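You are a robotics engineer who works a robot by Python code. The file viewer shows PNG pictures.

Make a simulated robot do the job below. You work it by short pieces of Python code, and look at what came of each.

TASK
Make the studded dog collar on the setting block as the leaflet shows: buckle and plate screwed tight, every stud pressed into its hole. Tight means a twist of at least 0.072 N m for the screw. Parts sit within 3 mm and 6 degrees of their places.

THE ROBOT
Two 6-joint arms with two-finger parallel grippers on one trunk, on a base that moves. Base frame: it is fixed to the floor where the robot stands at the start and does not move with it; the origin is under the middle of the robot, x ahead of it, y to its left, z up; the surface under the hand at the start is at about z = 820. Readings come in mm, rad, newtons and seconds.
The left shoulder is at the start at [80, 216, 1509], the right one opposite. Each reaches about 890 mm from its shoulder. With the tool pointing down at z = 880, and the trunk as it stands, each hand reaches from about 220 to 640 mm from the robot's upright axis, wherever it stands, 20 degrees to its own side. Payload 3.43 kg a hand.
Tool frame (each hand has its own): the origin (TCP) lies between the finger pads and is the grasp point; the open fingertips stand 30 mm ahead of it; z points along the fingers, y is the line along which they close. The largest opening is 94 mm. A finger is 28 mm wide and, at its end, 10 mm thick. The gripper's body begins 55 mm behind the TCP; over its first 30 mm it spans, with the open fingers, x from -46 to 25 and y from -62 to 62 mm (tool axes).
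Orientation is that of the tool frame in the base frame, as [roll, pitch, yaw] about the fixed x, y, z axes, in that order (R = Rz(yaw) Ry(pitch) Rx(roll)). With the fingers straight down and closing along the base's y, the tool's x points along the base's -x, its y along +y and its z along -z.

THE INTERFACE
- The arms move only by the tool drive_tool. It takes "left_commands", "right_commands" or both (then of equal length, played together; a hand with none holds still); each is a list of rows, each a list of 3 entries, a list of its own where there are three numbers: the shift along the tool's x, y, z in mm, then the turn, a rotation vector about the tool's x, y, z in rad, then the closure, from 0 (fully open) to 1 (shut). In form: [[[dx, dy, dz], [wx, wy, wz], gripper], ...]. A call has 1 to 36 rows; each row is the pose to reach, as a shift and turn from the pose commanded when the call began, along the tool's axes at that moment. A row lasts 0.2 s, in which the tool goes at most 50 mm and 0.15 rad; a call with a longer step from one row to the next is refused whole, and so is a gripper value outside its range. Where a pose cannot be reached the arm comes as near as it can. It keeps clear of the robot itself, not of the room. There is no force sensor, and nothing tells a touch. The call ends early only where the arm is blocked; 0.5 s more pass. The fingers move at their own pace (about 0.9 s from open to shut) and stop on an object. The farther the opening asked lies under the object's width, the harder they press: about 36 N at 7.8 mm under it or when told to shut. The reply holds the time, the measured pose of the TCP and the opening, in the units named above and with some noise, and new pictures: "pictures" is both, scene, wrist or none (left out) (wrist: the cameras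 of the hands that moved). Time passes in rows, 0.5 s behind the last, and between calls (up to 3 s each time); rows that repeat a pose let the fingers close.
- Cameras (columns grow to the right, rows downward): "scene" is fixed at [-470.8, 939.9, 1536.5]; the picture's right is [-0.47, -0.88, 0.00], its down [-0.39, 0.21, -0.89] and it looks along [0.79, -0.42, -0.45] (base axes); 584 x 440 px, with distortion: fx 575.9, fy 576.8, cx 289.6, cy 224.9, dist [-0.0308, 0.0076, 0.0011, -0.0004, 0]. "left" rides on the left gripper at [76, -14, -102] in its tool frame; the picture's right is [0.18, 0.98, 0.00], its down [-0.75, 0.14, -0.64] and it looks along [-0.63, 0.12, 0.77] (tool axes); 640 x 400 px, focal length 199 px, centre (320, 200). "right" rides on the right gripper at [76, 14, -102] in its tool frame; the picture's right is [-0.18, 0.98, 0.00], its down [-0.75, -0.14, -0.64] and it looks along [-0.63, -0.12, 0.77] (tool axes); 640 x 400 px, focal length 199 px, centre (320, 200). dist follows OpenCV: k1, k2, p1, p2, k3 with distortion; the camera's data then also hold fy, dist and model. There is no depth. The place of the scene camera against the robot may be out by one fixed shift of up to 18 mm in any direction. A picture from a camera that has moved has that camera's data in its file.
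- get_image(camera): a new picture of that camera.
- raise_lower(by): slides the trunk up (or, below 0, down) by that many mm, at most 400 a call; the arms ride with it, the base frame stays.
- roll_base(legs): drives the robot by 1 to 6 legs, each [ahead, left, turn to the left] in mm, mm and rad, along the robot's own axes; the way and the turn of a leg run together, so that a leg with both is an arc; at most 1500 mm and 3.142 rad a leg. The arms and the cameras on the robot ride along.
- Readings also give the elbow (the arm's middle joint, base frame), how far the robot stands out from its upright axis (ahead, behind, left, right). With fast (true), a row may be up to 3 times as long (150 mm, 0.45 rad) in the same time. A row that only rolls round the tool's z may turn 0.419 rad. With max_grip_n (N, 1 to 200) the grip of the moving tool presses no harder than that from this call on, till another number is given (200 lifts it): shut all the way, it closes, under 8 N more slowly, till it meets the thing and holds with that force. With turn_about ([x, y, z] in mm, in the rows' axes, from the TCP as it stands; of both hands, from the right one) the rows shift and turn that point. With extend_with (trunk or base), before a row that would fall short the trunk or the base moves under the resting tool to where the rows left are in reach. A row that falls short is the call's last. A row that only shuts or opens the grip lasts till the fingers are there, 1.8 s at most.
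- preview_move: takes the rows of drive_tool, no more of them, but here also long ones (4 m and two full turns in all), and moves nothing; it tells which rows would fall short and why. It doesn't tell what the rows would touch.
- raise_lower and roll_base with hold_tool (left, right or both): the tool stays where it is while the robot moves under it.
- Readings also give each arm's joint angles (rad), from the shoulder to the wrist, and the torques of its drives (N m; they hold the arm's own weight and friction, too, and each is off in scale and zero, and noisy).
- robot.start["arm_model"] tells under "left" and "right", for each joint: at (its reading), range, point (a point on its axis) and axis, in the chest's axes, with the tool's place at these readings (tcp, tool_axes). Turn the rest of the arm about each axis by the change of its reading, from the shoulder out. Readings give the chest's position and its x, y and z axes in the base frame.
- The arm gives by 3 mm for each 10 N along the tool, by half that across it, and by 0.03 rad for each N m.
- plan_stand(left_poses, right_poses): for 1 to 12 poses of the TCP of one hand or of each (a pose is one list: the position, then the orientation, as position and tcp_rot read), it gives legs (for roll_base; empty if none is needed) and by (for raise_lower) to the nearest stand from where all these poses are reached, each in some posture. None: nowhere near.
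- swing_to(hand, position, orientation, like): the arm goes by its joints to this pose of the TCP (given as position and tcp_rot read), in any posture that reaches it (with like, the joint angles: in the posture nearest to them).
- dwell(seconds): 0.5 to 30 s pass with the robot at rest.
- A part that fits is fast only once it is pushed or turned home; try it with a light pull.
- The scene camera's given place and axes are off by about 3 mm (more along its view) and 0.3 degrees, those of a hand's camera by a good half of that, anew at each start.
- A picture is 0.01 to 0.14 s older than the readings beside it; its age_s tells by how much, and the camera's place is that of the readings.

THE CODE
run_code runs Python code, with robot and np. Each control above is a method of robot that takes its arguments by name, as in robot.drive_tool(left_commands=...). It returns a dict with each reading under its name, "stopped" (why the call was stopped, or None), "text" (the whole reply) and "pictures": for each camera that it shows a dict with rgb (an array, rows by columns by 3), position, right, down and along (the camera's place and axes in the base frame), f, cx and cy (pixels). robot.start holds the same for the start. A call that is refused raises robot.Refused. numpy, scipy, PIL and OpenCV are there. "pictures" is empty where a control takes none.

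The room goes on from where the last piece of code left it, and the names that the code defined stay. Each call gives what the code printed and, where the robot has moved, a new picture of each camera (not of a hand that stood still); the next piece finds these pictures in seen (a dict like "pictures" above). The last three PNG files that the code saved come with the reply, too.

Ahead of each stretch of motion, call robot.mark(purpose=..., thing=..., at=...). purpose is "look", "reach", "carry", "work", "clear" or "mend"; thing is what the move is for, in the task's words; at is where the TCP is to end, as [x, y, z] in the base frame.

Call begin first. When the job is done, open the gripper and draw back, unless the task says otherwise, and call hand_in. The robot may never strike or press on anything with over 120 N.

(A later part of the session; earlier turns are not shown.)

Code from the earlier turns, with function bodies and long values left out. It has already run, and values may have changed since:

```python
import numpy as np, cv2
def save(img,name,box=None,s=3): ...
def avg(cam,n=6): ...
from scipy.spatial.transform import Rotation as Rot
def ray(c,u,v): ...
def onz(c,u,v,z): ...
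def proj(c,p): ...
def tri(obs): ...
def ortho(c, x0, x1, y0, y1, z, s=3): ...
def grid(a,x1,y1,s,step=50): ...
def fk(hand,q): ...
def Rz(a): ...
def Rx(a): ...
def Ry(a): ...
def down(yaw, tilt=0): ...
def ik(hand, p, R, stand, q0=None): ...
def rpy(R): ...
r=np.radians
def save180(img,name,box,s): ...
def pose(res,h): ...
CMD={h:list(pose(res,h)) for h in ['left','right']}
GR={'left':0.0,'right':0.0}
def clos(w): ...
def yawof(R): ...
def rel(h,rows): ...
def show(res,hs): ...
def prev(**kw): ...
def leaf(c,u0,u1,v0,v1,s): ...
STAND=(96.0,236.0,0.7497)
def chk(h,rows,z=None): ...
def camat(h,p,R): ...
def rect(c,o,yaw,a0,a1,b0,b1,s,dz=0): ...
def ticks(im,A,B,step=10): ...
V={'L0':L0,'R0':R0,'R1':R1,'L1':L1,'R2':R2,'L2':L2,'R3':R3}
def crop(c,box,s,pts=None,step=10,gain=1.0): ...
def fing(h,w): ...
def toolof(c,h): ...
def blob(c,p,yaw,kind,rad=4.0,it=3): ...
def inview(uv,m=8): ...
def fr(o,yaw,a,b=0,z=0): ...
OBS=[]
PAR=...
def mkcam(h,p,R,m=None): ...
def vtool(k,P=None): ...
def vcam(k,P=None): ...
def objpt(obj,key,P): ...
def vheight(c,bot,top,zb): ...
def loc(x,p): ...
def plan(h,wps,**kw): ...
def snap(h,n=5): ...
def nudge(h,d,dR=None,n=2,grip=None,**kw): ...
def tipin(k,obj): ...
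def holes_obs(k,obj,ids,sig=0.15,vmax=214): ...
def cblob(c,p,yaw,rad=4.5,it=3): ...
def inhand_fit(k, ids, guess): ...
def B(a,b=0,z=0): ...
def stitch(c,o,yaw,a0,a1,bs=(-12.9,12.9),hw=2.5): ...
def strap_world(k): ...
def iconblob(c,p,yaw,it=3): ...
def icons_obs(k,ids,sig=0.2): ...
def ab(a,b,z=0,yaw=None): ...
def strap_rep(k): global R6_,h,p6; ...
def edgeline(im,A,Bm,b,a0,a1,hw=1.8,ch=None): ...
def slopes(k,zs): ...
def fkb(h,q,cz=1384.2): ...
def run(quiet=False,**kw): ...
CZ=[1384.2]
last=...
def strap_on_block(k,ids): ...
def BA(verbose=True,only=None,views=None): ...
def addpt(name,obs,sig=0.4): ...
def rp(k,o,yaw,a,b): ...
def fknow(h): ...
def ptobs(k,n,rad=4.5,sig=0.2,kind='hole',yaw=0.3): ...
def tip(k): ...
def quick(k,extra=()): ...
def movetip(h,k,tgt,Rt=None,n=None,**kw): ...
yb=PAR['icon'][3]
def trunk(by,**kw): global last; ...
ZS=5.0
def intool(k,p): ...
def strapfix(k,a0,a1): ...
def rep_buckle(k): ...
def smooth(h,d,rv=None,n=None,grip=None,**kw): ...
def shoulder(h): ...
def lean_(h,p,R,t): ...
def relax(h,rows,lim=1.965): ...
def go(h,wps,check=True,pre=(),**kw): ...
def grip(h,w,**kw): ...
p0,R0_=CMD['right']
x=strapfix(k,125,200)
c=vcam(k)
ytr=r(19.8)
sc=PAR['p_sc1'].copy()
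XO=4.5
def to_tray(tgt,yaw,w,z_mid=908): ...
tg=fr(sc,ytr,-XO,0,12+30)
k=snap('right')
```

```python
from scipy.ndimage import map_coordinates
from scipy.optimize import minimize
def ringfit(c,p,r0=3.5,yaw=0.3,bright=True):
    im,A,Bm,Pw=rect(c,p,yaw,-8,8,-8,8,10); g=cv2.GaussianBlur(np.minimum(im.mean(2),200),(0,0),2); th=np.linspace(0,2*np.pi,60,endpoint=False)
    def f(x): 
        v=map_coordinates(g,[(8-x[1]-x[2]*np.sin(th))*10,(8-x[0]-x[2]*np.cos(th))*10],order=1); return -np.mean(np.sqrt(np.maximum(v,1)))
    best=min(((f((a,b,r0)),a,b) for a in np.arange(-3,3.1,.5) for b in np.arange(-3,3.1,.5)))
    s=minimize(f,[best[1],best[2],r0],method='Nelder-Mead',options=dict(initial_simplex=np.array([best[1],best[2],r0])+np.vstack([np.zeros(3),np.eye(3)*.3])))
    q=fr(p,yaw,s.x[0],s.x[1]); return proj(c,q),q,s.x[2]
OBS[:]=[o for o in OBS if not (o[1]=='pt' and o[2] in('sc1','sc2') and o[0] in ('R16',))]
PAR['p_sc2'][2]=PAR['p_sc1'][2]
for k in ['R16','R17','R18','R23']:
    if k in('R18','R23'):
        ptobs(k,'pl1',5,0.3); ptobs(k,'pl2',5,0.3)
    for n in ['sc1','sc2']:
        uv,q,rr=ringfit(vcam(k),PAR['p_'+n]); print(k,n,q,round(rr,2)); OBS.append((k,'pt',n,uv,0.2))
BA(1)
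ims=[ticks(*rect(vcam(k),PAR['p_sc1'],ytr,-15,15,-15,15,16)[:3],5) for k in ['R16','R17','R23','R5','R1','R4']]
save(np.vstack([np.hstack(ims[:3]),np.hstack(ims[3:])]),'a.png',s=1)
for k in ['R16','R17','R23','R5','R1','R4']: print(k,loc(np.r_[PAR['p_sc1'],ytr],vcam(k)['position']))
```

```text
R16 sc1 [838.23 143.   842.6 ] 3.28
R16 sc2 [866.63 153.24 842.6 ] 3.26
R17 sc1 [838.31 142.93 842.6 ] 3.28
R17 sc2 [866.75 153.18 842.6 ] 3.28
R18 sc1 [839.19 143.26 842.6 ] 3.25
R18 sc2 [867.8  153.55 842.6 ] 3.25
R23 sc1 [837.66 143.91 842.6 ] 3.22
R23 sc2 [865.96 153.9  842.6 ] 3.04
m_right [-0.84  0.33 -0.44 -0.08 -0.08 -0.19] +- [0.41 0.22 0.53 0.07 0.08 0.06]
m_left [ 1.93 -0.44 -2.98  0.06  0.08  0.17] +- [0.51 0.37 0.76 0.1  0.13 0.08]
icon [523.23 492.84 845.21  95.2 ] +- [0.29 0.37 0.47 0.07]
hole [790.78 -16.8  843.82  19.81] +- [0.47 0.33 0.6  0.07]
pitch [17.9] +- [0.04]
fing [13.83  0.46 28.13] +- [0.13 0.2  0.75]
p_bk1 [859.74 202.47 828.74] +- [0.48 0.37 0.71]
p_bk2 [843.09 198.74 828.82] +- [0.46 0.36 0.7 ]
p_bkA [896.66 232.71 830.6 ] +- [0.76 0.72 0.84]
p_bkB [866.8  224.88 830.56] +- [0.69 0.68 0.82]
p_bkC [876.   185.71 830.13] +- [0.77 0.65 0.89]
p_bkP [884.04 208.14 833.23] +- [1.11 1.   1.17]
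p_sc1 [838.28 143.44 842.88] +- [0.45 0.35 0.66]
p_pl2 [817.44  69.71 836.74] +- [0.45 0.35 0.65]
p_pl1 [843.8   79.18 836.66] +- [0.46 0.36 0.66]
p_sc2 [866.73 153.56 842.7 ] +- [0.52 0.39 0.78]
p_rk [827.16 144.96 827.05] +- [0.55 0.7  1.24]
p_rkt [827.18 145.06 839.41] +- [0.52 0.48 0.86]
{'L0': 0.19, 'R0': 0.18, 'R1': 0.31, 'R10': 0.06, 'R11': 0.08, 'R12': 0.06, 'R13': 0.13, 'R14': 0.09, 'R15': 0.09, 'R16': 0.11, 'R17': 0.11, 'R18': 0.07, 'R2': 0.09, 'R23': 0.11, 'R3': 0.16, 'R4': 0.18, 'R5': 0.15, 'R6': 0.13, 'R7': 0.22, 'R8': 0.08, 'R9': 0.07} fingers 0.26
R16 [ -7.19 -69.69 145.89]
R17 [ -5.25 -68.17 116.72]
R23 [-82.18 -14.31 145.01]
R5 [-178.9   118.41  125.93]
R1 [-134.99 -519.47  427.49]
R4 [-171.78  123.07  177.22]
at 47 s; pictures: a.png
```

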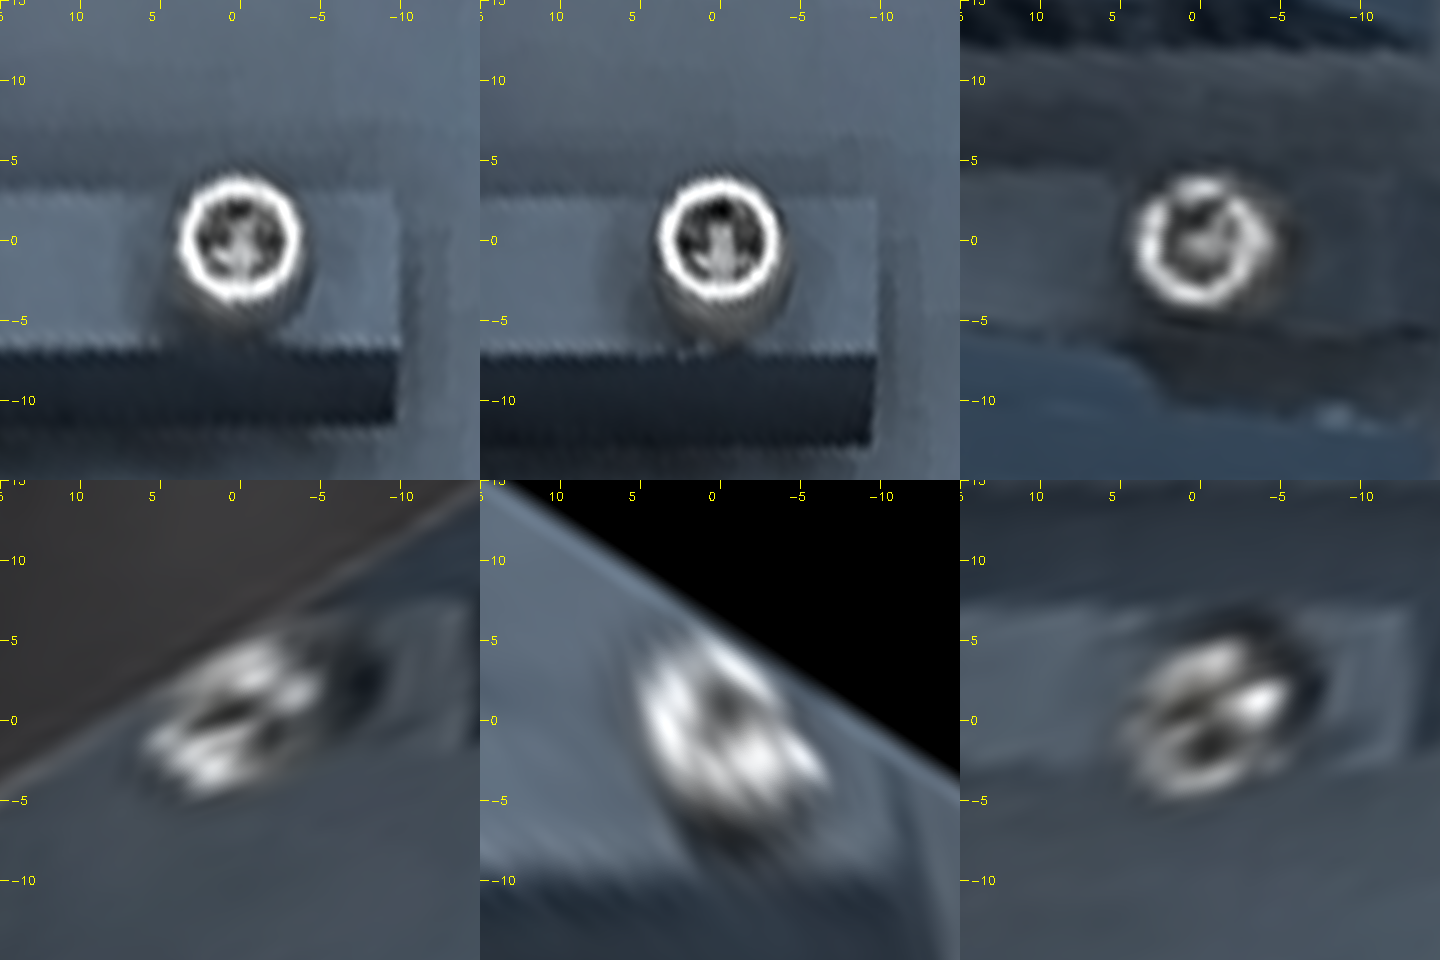

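```python
def rep_pt(k,p,yaw):
    d=loc(np.r_[p,yaw],tip(k)); print(k,'tip from target',d,'rot',Rot.from_matrix(vtool(k)[1]@down(yaw).T).as_rotvec()*57.3); return d
sc=PAR['p_sc1'].copy()
movetip('right','R23',fr(sc,ytr,-XO,0,-2.7),down(ytr),n=3)
k=snap('right'); ptobs(k,'pl1',5,0.3); ptobs(k,'pl2',5,0.3)
uv,q,rr=ringfit(vcam(k),sc); OBS.append((k,'pt','sc1',uv,0.2)); quick(k); d=rep_pt(k,sc,ytr)
save(crop(V[k],(270,130,370,210),12,[uv]),'a.png',s=1)
```

```text
right fk [835.14 142.1  870.19] -cmd [-1.45  1.76  2.22] read-fk [ 0.76 -0.1  -0.69] rot [ 0.47 -0.05 -0.21] dq [-0.2 -4.2  0.  14.1  8.3 -9.   5.7] open 20.1 tq [-0.57, 23.25, 1.86, 7.79, 0.0, 0.12, -0.09] cz 1327.6 t 48.0
R24 tool by camera [834.67 142.33 869.08] off cmd [-1.92  1.99  1.11] rot off [ 0.46 -0.04 -0.17]
R24 tip from target [-3.56  0.49 -3.28] rot [-0.11 -0.23 -0.04]
at 48 s; pictures: scene, right, a.png
```

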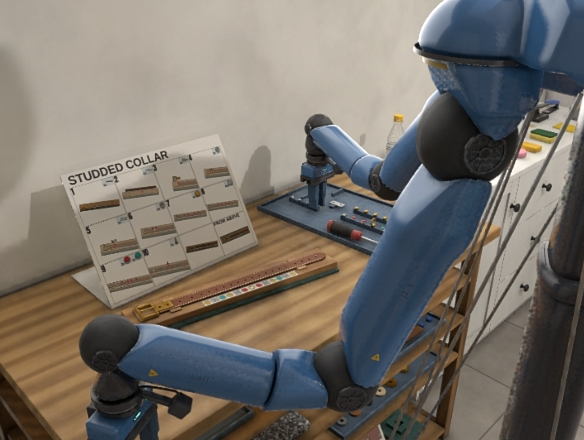

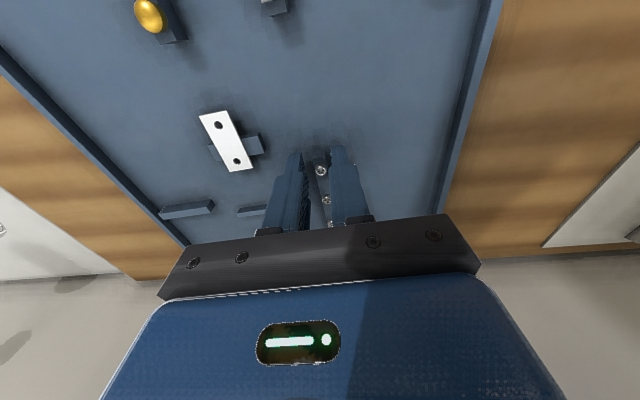

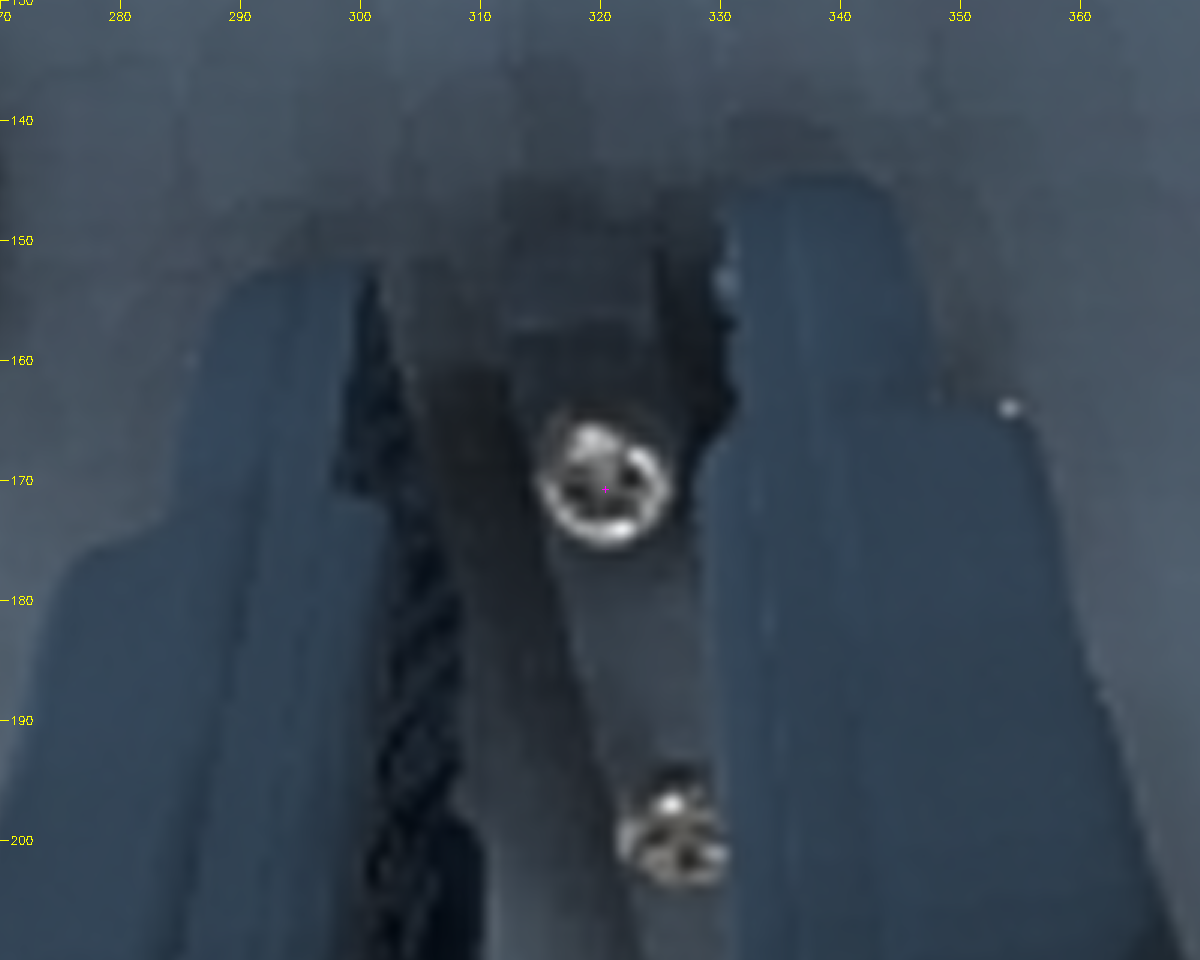

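```python
grip('right',0,max_grip_n=20)
k=snap('right')
save(crop(V[k],(270,130,370,210),12,gain=1.5),'a.png',s=1)
```

```text
right fk [835.65 142.11 871.25] -cmd [-0.94  1.77  3.28] read-fk [ 0.15 -0.61 -1.25] rot [ 0.47 -0.04 -0.09] dq [ -0.2  -2.2   0.   14.1   8.3 -11.    3.7] open 7.9 tq [-1.28, 24.02, 1.73, 7.35, -0.12, 0.22, -0.07] cz 1327.6 t 49.3
R25 tool by camera [834.67 141.82 869.59] off cmd [-1.91  1.48  1.62] rot off [ 0.46 -0.04 -0.17]
at 49 s; pictures: scene, right, a.png
```

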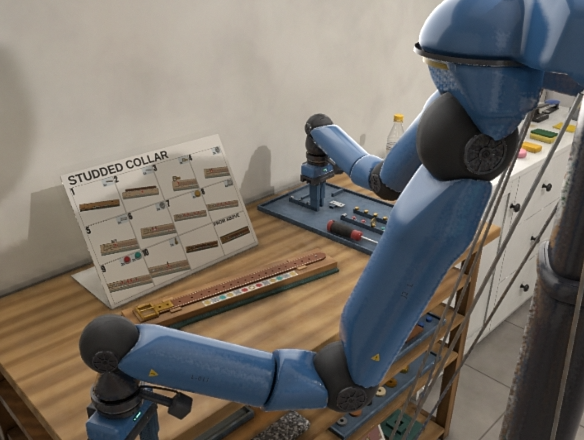

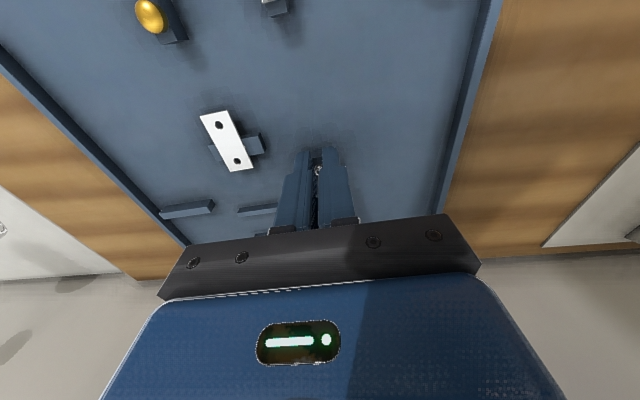

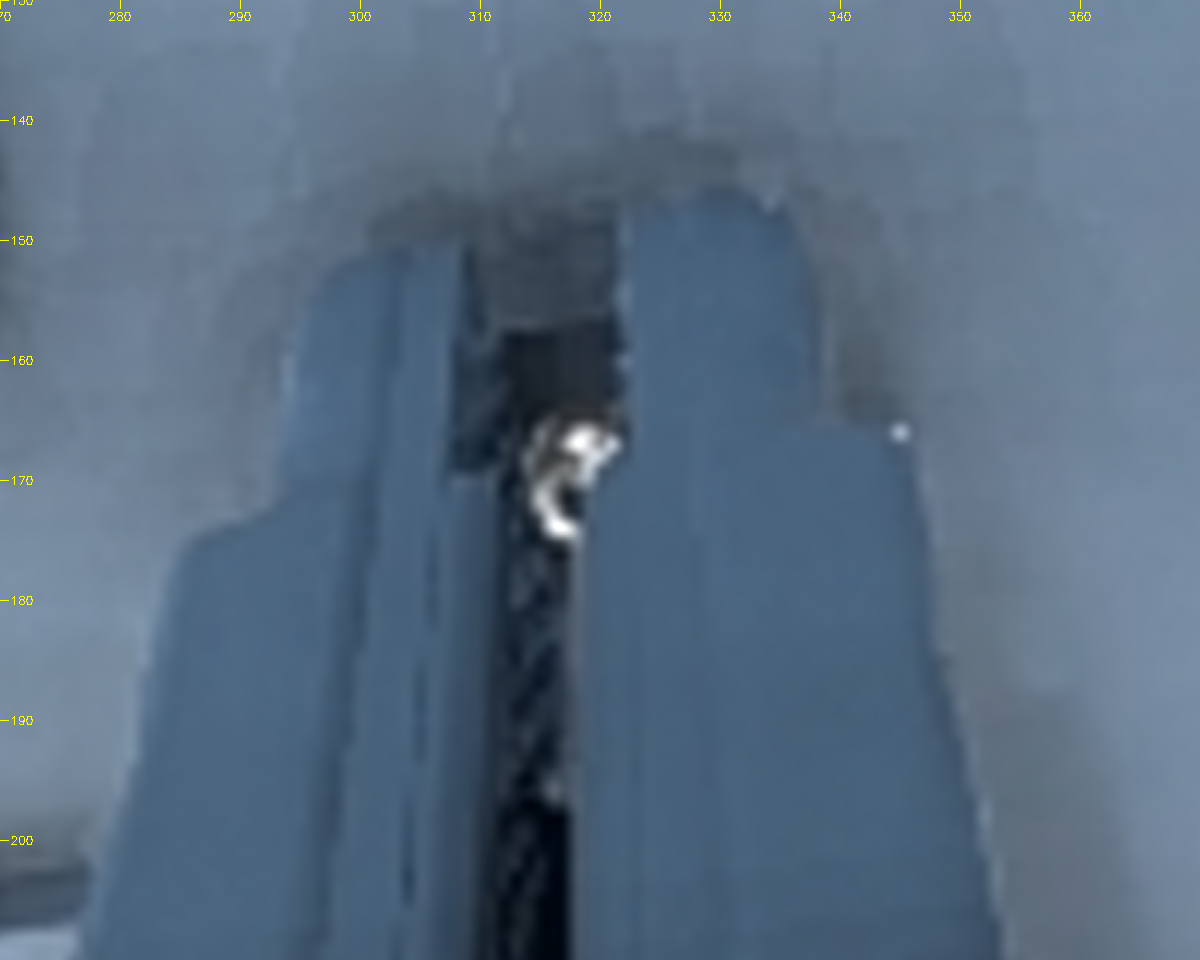

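```python
SIN=intool('R24',sc); print('head top in tool',SIN)
robot.mark(purpose='carry',thing='screw for the buckle',at=list(B(197,0,42)))
p0=CMD['right'][0]
go('right',[(p0+[0,0,22],None,None)],v=45)
k=snap('right',10); S4=avg('scene',10)
save(np.hstack([crop(V['R25'],(295,140,345,190),14,gain=1.6),crop(V[k],(295,140,345,190),14,gain=1.6)]),'a.png',s=1)
save(crop(S4,(295,180,340,220),20,step=5),'b.png',s=1)
```

```text
head top in tool [-3.57  0.49 26.73]
right fk [836.14 142.65 891.88] -cmd [-0.45  2.31  1.91] read-fk [ 0.96 -0.75 -1.88] rot [ 0.47  0.01 -0.16] dq [-1.2 -0.1  0.   6.3  8.5 -6.3  6.4] open 8.0 tq [-0.24, 23.56, 1.42, 7.71, -0.07, 0.03, -0.11] cz 1327.6 t 50.8
R26 tool by camera [835.68 142.81 889.75] off cmd [-0.9   2.47 -0.22] rot off [ 0.45  0.06 -0.1 ]
at 51 s; pictures: scene, right, a.png, b.png
```

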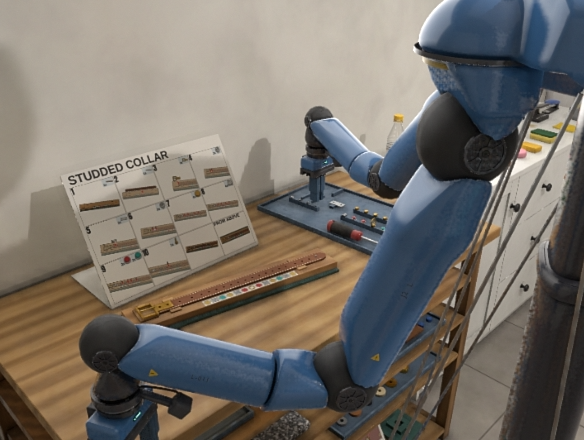

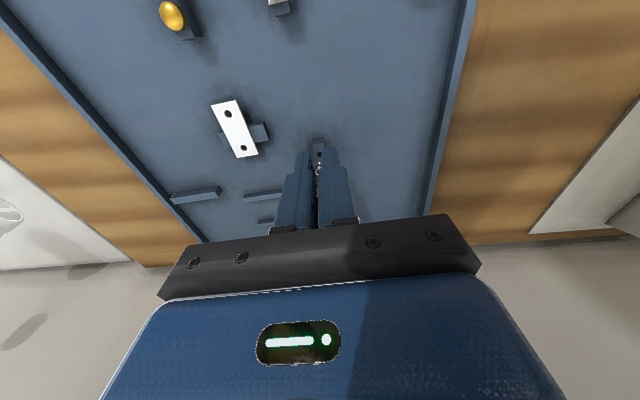

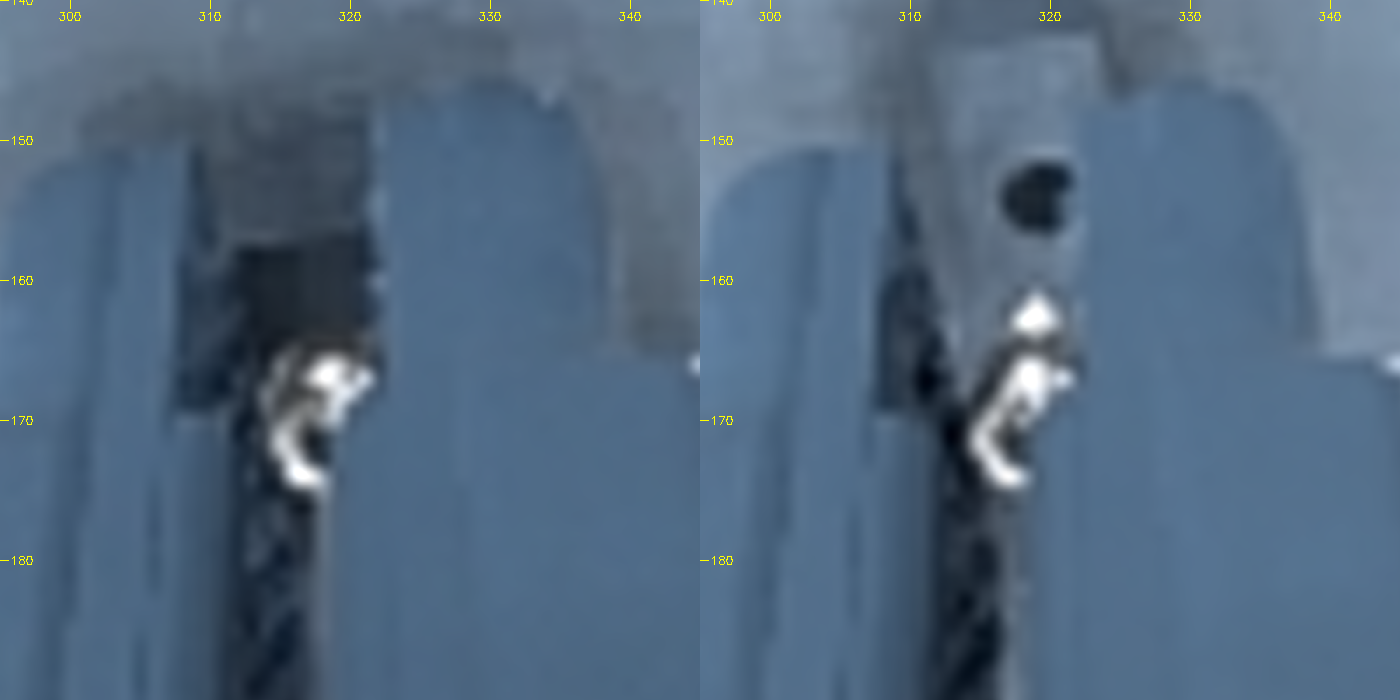

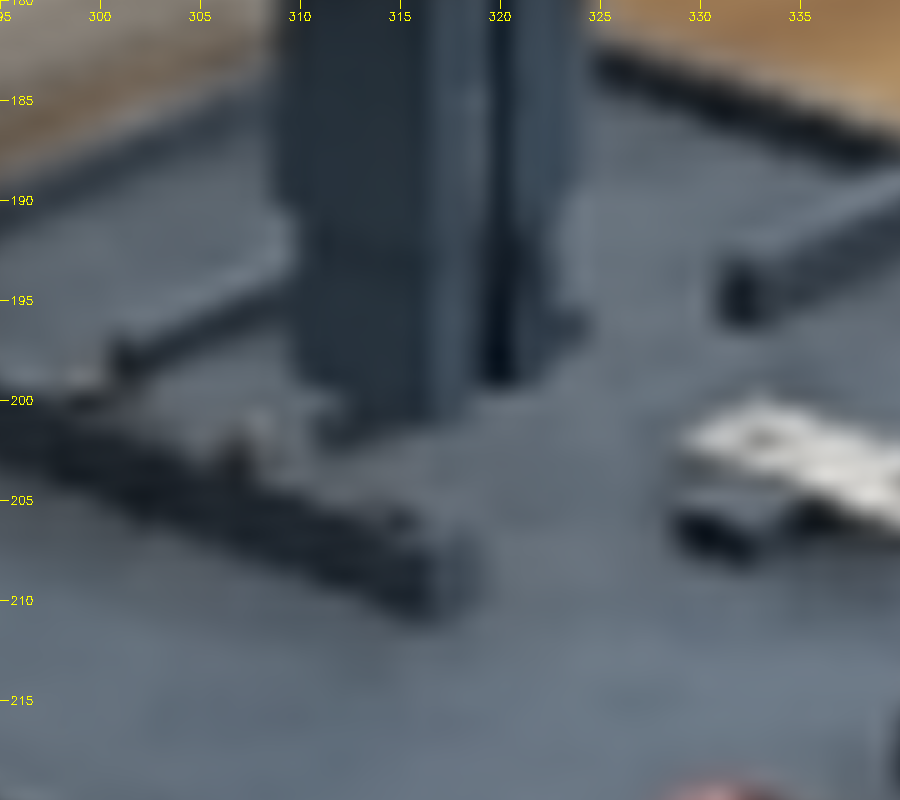

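```python
ct=mkcam('right',np.zeros(3),np.eye(3))
for L in [4,5,6,7,8,9]: print(L,proj(ct,[-3.57+2,0,30.4+L]),proj(ct,[-3.57,0,30.4+L]))
print('ring',proj(ct,[-3.57,0,26.7]),proj(ct,[-3.57,-3.27,26.7]),proj(ct,[-3.57-3.27,0,26.7]))
def to_block(tgt,R=None,z_mid=908):
    p0=CMD['right'][0]; wps=[]; R=down(yb) if R is None else R
    if p0[0]>800: wps.append(((780,180,z_mid),down(r(25)),None))
    elif p0[2]<897: wps.append((np.r_[p0[:2],903],None,None))
    wps.append(((640,300,z_mid),down(r(58)),None))
    if loc(PAR['icon'],tgt)[0]>60: wps.append(((566,490,z_mid),R,None))
    wps.append((tgt,R,None)); return wps
AP1=158.4   # hole p1 in the block frame
OFFB=np.array([-0.2,2.2,5.5])  # the arm's usual offset from its command at this end
tg=B(AP1+43.2+SIN[0],0,ZS+2+16+30)
go('right',to_block(tg-OFFB),blend=40,v=230,w=0.7)
k=snap('right',8)
save(crop(V[k],(260,20,380,210),6,gain=1.4),'a.png',s=1)
```

```text
4 [319.28 163.51] [319.74 165.71]
5 [319.28 162.87] [319.74 165.07]
6 [319.28 162.24] [319.74 164.43]
7 [319.28 161.61] [319.73 163.8 ]
8 [319.28 160.99] [319.73 163.17]
9 [319.28 160.38] [319.73 162.55]
ring [319.76 170.9 ] [315.53 171.57] [320.53 174.49]
lean [0, 2, 5, 8, 9, 10, 11, 10, 10, 9, 8, 5, 2, 0, 0, 0, 0]
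right fk [534.85 692.47 897.99] -cmd [0.61 2.01 5.27] read-fk [-0.25  1.23 -1.49] rot [ 0.28 -0.12 -0.03] dq [-0.4  4.3  0.   8.3 -0.1 -7.4  1. ] open 7.9 tq [0.03, 28.39, 1.93, 7.36, -0.02, 0.16, -0.07] cz 1327.6 t 54.6
R27 tool by camera [534.79 691.98 897.11] off cmd [0.54 1.52 4.4 ] rot off [ 0.3  -0.11 -0.  ]
at 55 s; pictures: scene, right, a.png
```

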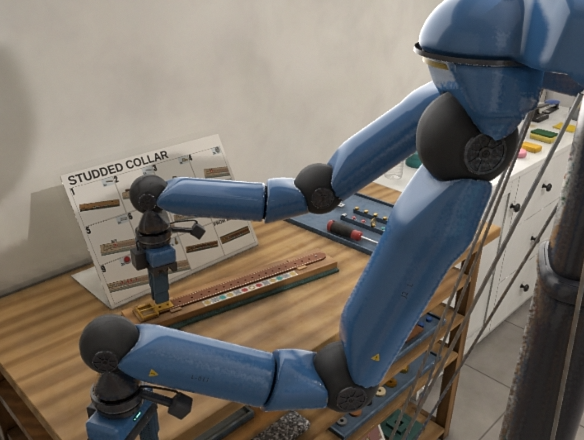

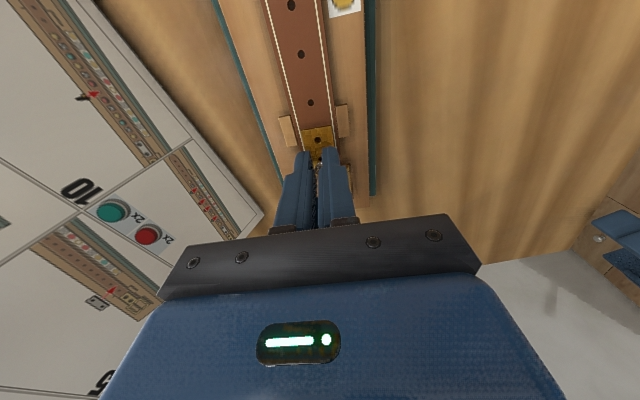

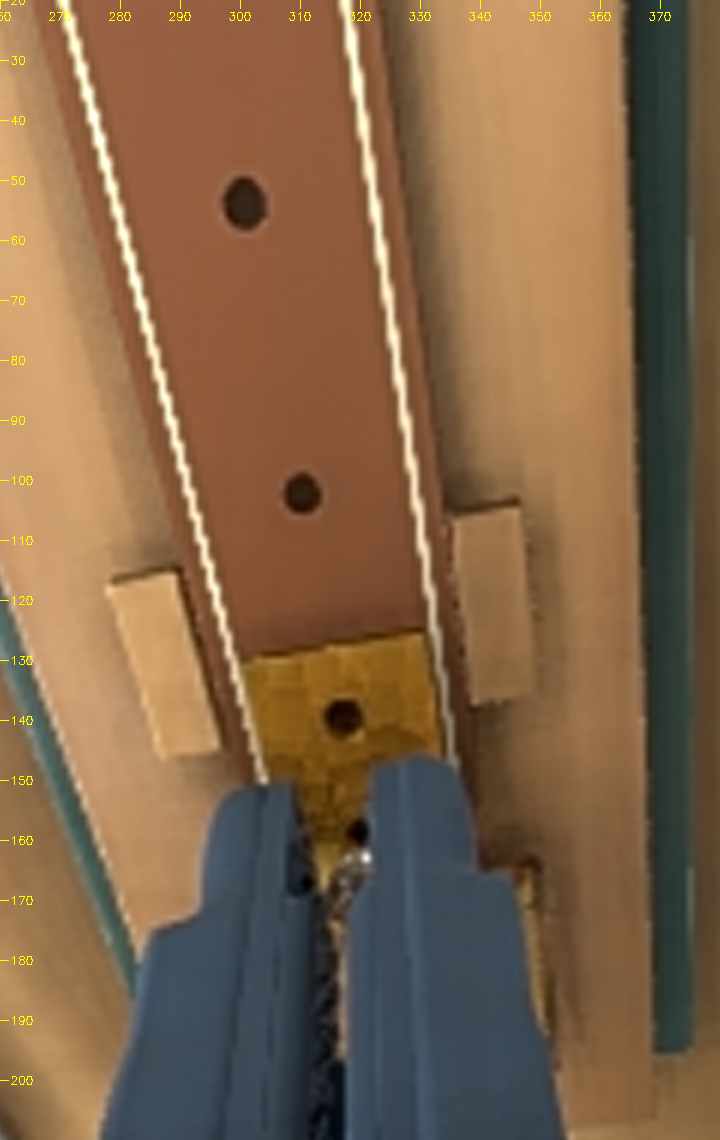

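```python
HP={'p2':129.4,'p1':157.4,'b2':183.4,'b1':200.4}
def locate(k,a0,a1,holes):
    x=strapfix(k,a0,a1); c=vcam(k); ds=[]
    for n in holes:
        a=HP[n] if isinstance(n,str) else n*PAR['pitch'][0]
        ds.append(loc(x,blob(c,fr(x[:3],x[3],a+0.5),x[3],'hole',5)[1])-[a,0,0])
    ds=np.array(ds); x[:3]=fr(x[:3],x[3],ds[:,0].mean()); V[k]['strap']=x
    print(k,'strap z %.2f yaw %.2f'%(x[2],np.degrees(x[3])),'hole resid',(ds-[ds[:,0].mean(),0,0])[:,:2].round(2).tolist()); return x
def inx(k,x,pt): t,R=vtool(k); return loc(x,t+R@np.array(pt,float))
x=locate('R27',120,170,['p2','p1']); c=vcam('R27')
print('tab hole b2',loc(x,blob(c,fr(x[:3],x[3],184,0,2),x[3],'hole',5)[1]))
STIP=np.array([SIN[0],0,37.5]); print('screw tip',inx('R27',x,STIP),Rot.from_matrix(vtool('R27')[1]@down(x[3]).T).as_rotvec()*57.3)
S4=avg('scene',10); kl=snap('left',8)
save(crop(S4,(130,280,190,330),16,step=5,gain=1.3),'a.png',s=1)
save(crop(V[kl],(0,220,80,300),12,step=5,gain=1.3),'b.png',s=1)
save(np.hstack([crop(V['R26'],(305,150,335,180),22,step=5,gain=1.6),crop(V['R27'],(305,150,335,180),22,step=5,gain=1.6)]),'c.png',s=1)
```

```text
R27 strap z 849.07 yaw 95.13 hole resid [[0.06, -0.01], [-0.06, -0.04]]
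tab hole b2 [184.09   0.23   2.  ]
screw tip [200.65   1.23  10.56] [ 0.3  -0.11  0.04]
L5 tool by camera [169.67 852.92 862.44] off cmd [ 1.57  0.32 -0.16] rot off [ 0.06  0.05 -0.01]
at 55 s; pictures: a.png, b.png, c.png
```

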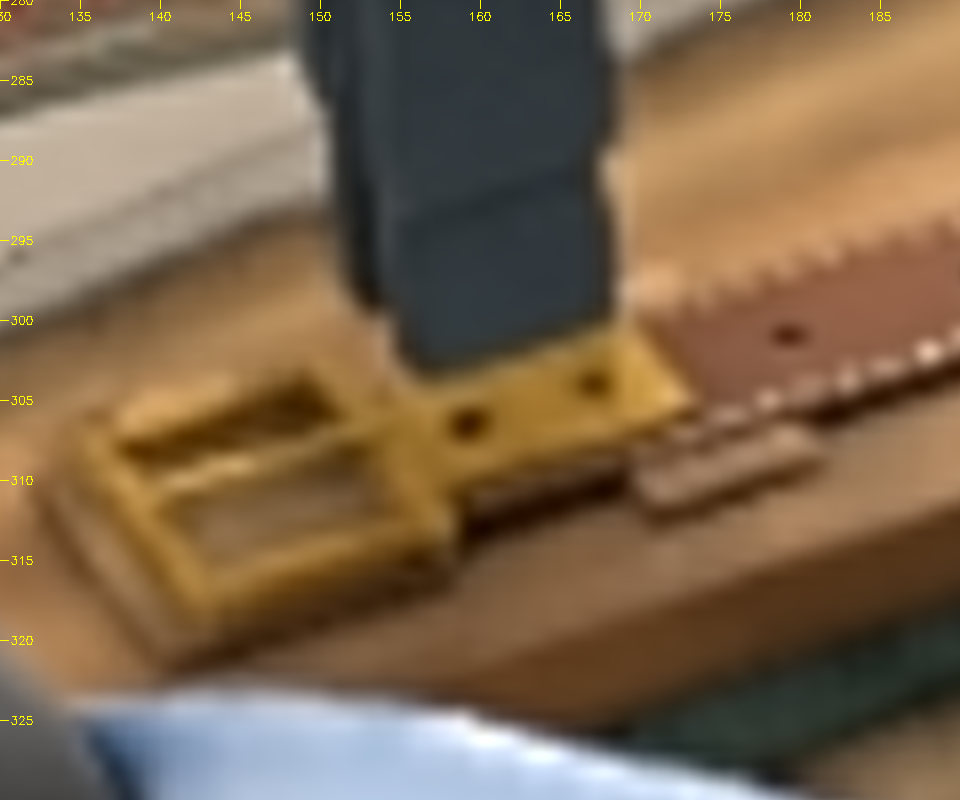

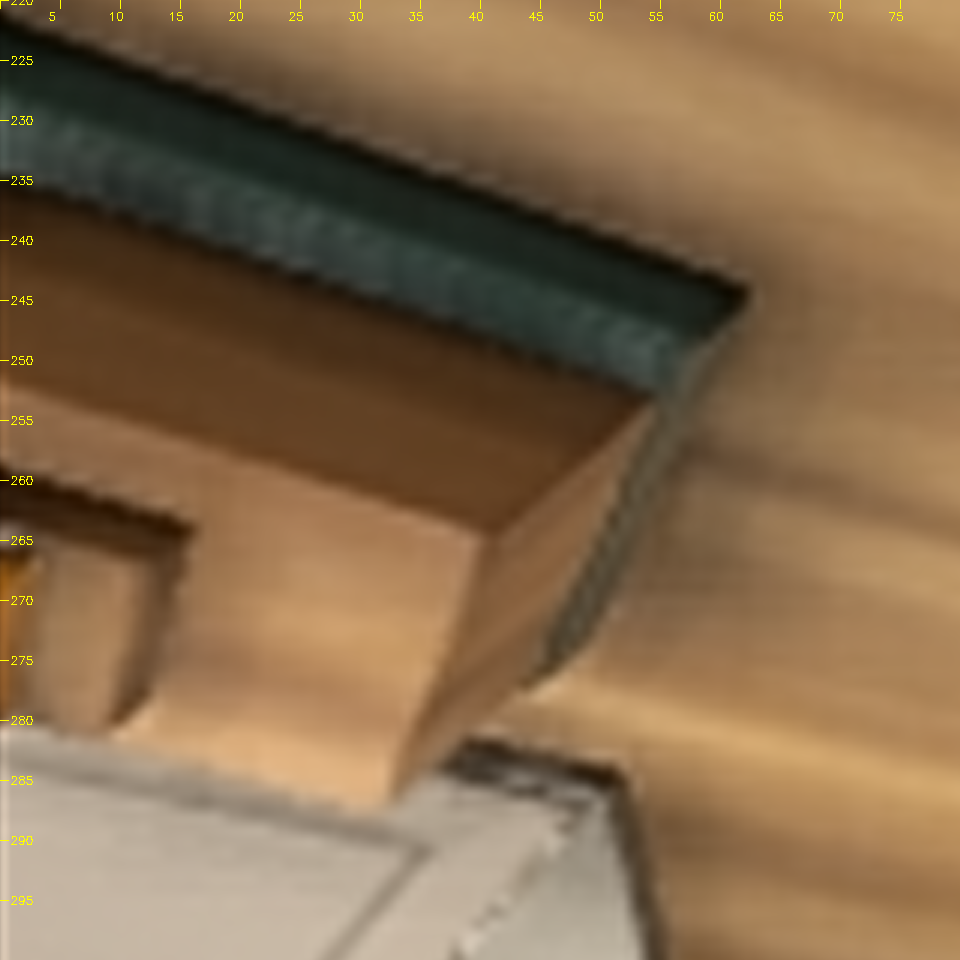

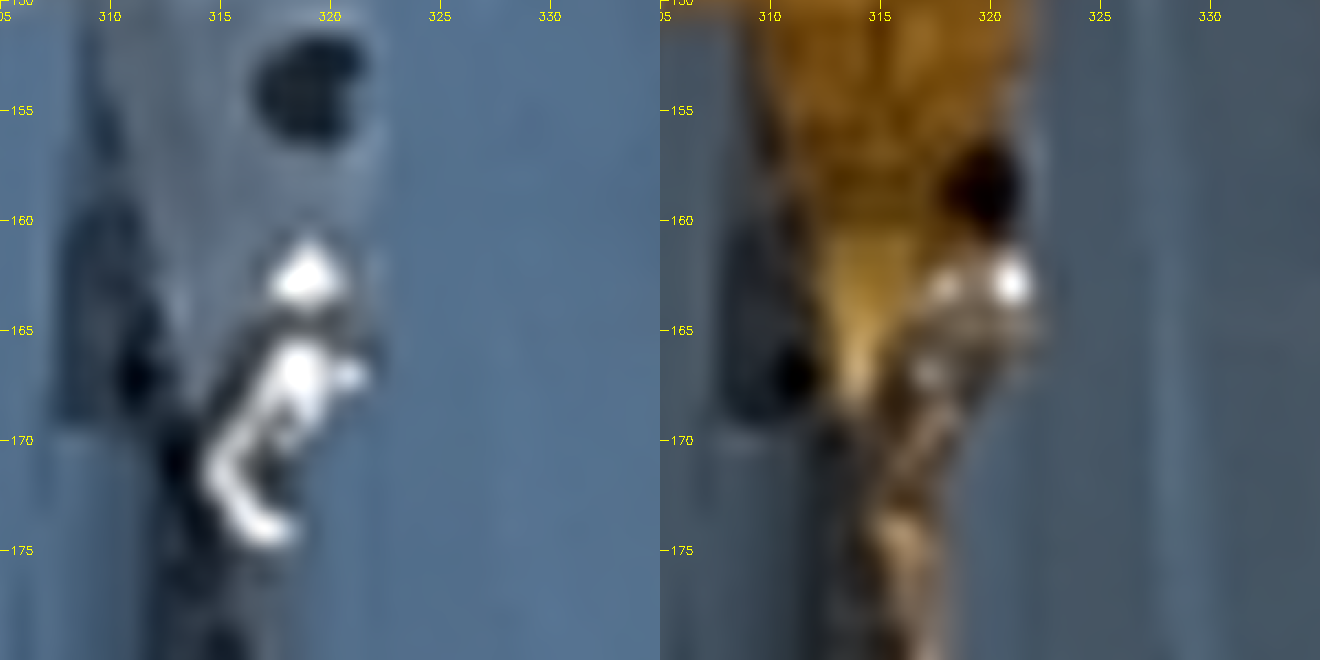

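```python
STIP=np.array([SIN[0],-0.15,37.5])
smooth('right',ab(0,-1.25,-6.8),n=3)
k=snap('right',6); x=locate(k,125,170,['p2','p1']); print('screw tip',inx(k,x,STIP))
save(crop(V[k],(295,135,345,185),16,step=5,gain=1.8),'a.png',s=1)
```

```text
right fk [533.6  692.62 891.06] -cmd [0.6  2.27 5.14] read-fk [ 0.9  -0.12 -1.36] rot [ 0.38 -0.16 -0.03] dq [-0.6  3.2  0.  10.1 -0.1 -6.   1.2] open 7.9 tq [-0.59, 29.07, 1.49, 7.66, -0.05, 0.21, -0.14] cz 1327.6 t 55.4
R28 tool by camera [533.34 692.44 891.38] off cmd [0.34 2.09 5.46] rot off [ 0.33 -0.25 -0.01]
R28 strap z 850.51 yaw 95.19 hole resid [[0.09, 0.0], [-0.09, 0.02]]
screw tip [200.91   0.44   3.39]
at 55 s; pictures: scene, right, a.png
```

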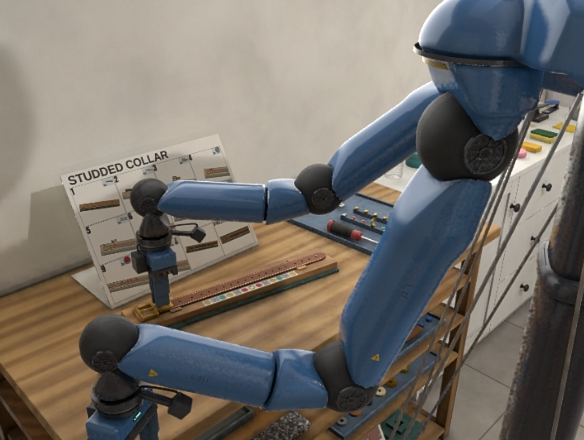

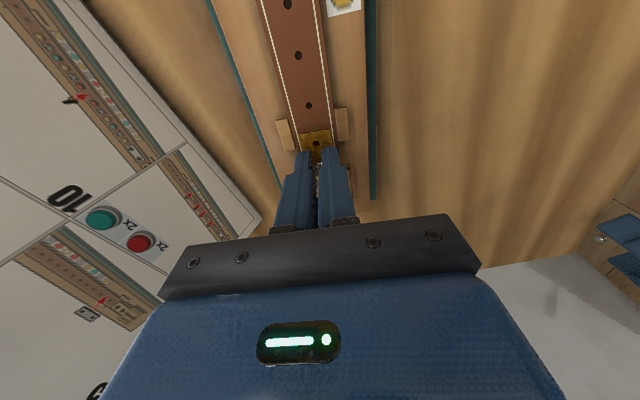

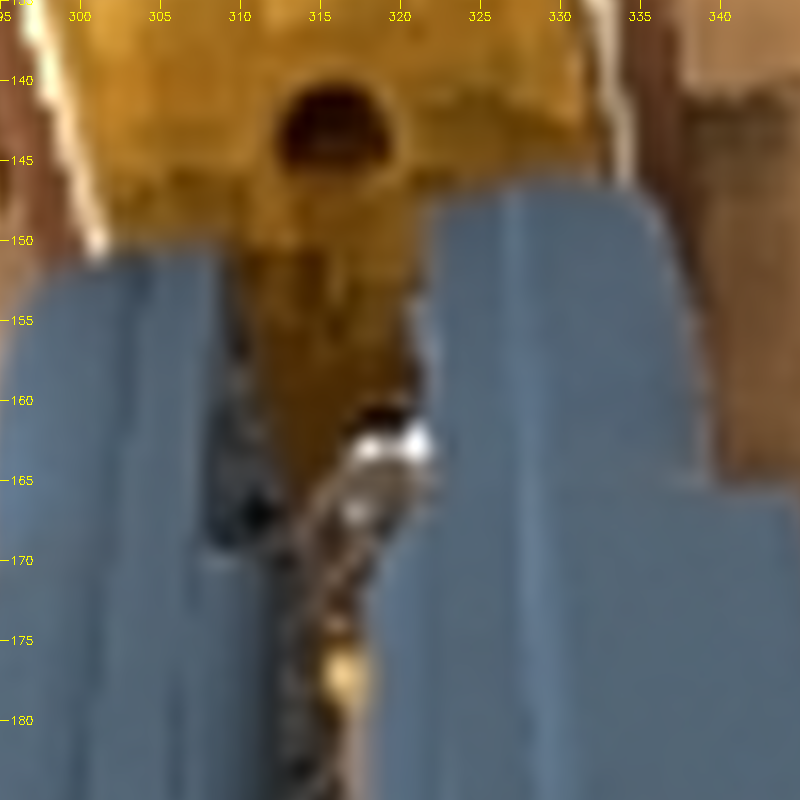

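```python
smooth('right',ab(-0.3,-0.3,-5.0),n=3)
k=snap('right',6); x=locate(k,125,170,['p2','p1']); print('screw tip',inx(k,x,STIP)); c=vcam(k)
print('tab hole b2',loc(x,blob(c,fr(x[:3],x[3],184,0,2),x[3],'hole',5)[1]))
save(np.hstack([crop(V['R28'],(300,140,340,185),16,step=5,gain=1.8),crop(V[k],(300,140,340,185),16,step=5,gain=1.8)]),'a.png',s=1)
```

```text
right fk [533.55 692.5  886.58] -cmd [0.83 2.48 5.67] read-fk [ 0.85 -1.2  -2.08] rot [ 0.38 -0.16 -0.09] dq [-0.3  4.1  0.  10.  -0.1 -6.8  1.9] open 8.0 tq [-1.41, 27.22, 1.73, 7.08, 0.13, 0.47, -0.18] cz 1327.6 t 56.2
R29 tool by camera [534.28 692.97 885.9 ] off cmd [1.55 2.95 4.98] rot off [ 0.35 -0.17 -0.07]
R29 strap z 849.73 yaw 95.19 hole resid [[0.06, -0.02], [-0.06, -0.0]]
screw tip [199.97   0.    -1.31]
tab hole b2 [183.9  -1.    2. ]
at 56 s; pictures: scene, right, a.png
```

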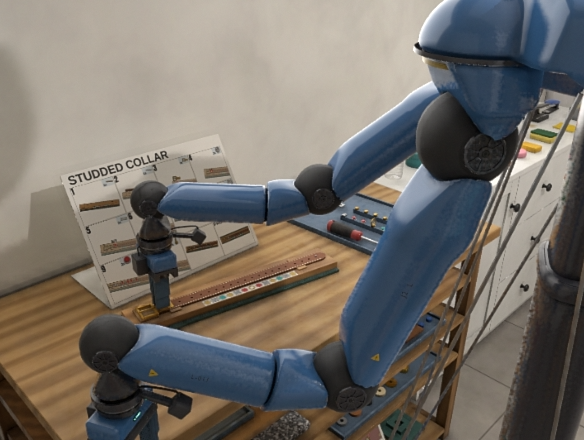

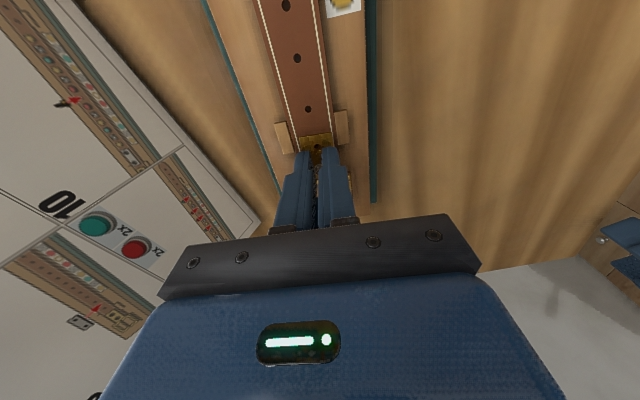

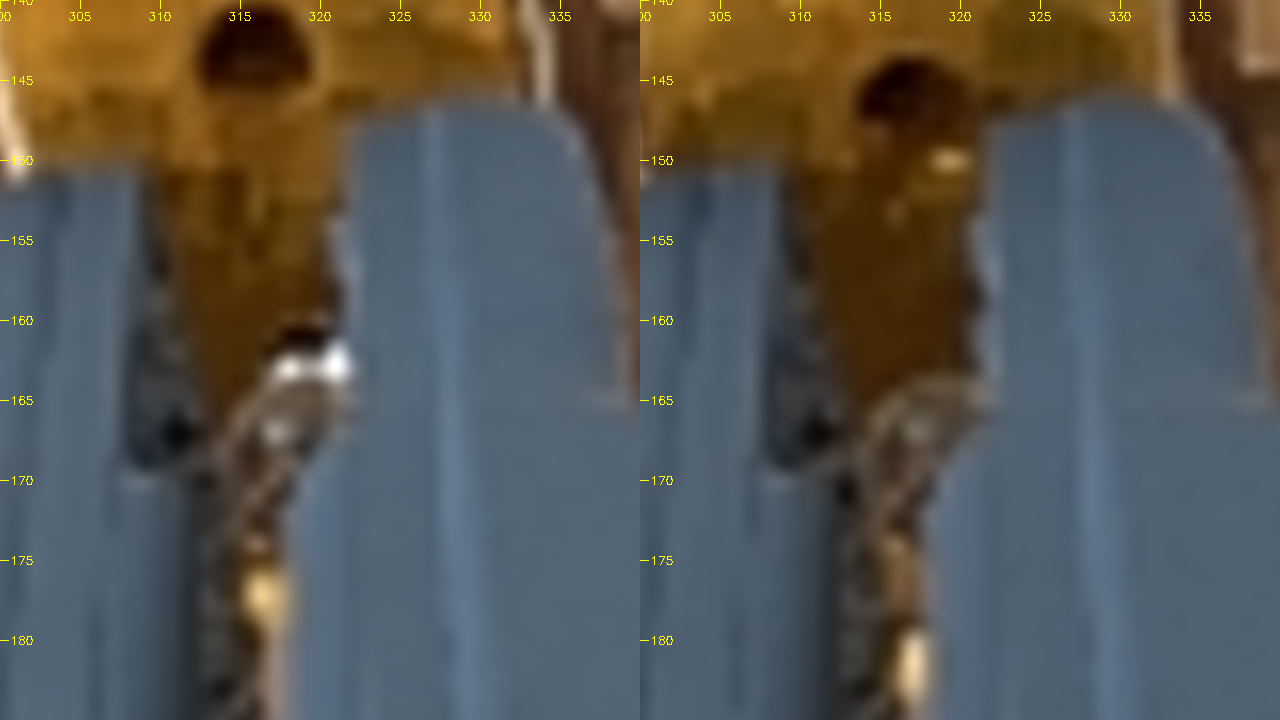

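```python
smooth('right',ab(0.2,0,-1.5),n=2)
k=snap('right',6); x=locate(k,125,170,['p2','p1']); print('screw tip',inx(k,x,STIP)); c=vcam(k)
save(np.vstack([ticks(*rect(vcam(kk),V[kk]['strap'][:3],V[kk]['strap'][3],150,215,-20,20,14,dz=2)[:3],5) for kk in ['R27',k]]),'a.png',s=1)
```

```text
right fk [533.63 692.68 886.26] -cmd [0.92 2.46 6.85] read-fk [ 0.77 -1.38 -1.86] rot [ 0.44 -0.19 -0.03] dq [ -0.2   2.9   0.   16.   -0.1 -10.6   0.8] open 7.9 tq [-0.59, 27.08, 1.87, 6.44, 0.18, 0.54, -0.1] cz 1327.6 t 56.7
R30 tool by camera [534.26 692.95 885.85] off cmd [1.55 2.73 6.44] rot off [ 0.39 -0.18 -0.05]
R30 strap z 849.64 yaw 95.20 hole resid [[0.06, -0.02], [-0.06, 0.01]]
screw tip [199.98   0.02  -1.27]
at 57 s; pictures: scene, a.png
```

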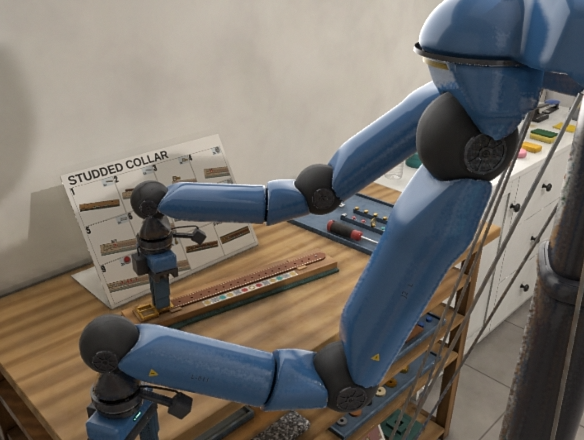

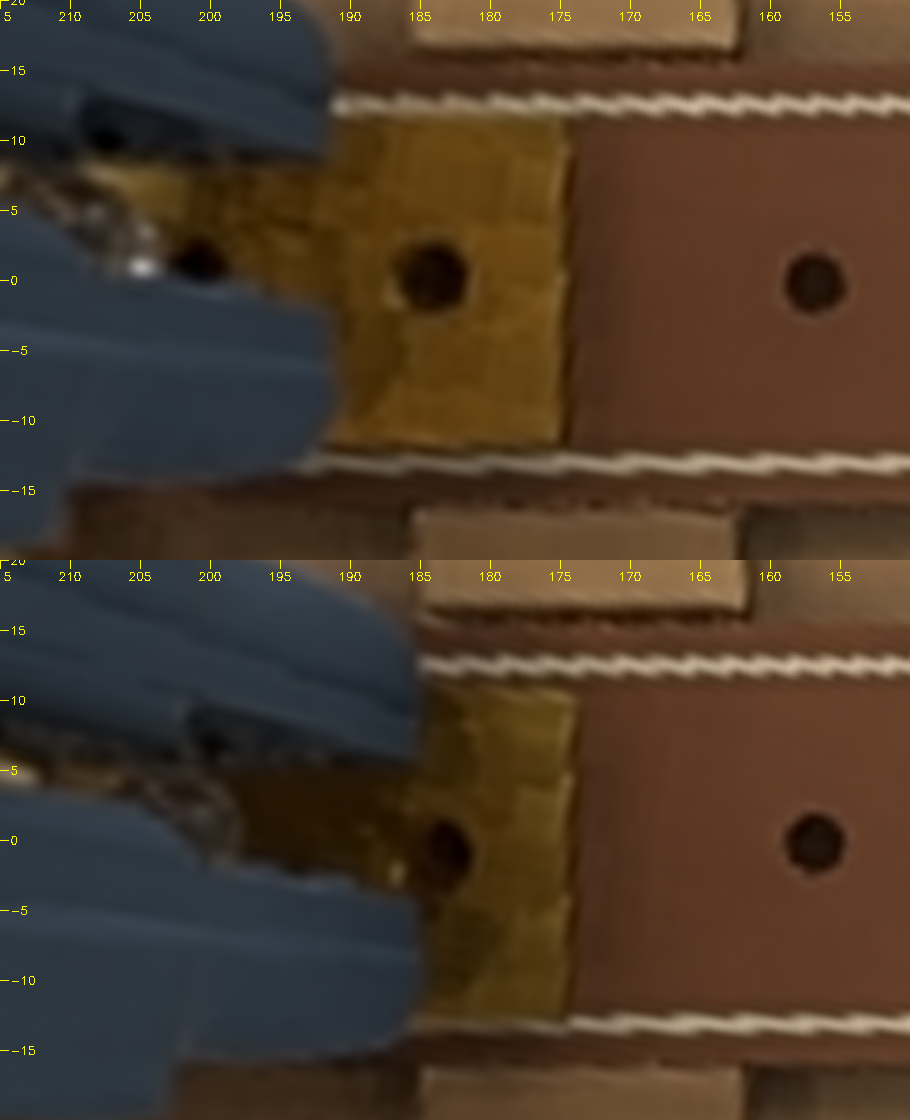

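```python
robot.mark(purpose='clear',thing='screw for the buckle',at=list(CMD['right'][0]+ab(-12,0,24)))
p0,R0_=CMD['right']; CMD_=p0+[0,0,1.2]; GR['right']=clos(20)
run(right=[(CMD_,R0_,clos(20))],quiet=True)
go('right',[(CMD_+[0,0,10],None,None),(CMD_+ab(-14,0,20),None,None)],v=70,blend=6)
k=snap('right',8); x=locate(k,120,170,['p2','p1']); c=vcam(k)
print('tab hole b2',loc(x,blob(c,fr(x[:3],x[3],184,0,2),x[3],'hole',5)[1]))
save(ticks(*rect(c,x[:3],x[3],150,255,-20,20,14,dz=2)[:3],5),'a.png',s=1)
S4=avg('scene',10); save(crop(S4,(130,280,190,330),16,step=5,gain=1.3),'b.png',s=1)
save(crop(V[k],(295,135,345,195),16,step=5,gain=1.8),'c.png',s=1)
```

```text
right fk [534.58 678.97 905.89] -cmd [0.6  2.69 5.28] read-fk [-1.28 -0.37 -1.19] rot [ 0.53 -0.11 -0.13] dq [-0.2  4.4  0.   8.3  1.9 -3.5  2.8] open 19.9 tq [-1.25, 28.01, 1.57, 7.15, -0.09, 0.05, -0.11] cz 1327.6 t 58.8
R31 tool by camera [535.03 679.72 904.4 ] off cmd [1.05 3.44 3.79] rot off [ 0.42 -0.24  0.05]
R31 strap z 849.26 yaw 95.31 hole resid [[0.04, 0.04], [-0.04, 0.02]]
tab hole b2 [183.84  -0.95   2.  ]
at 59 s; pictures: scene, right, a.png, b.png, c.png
```

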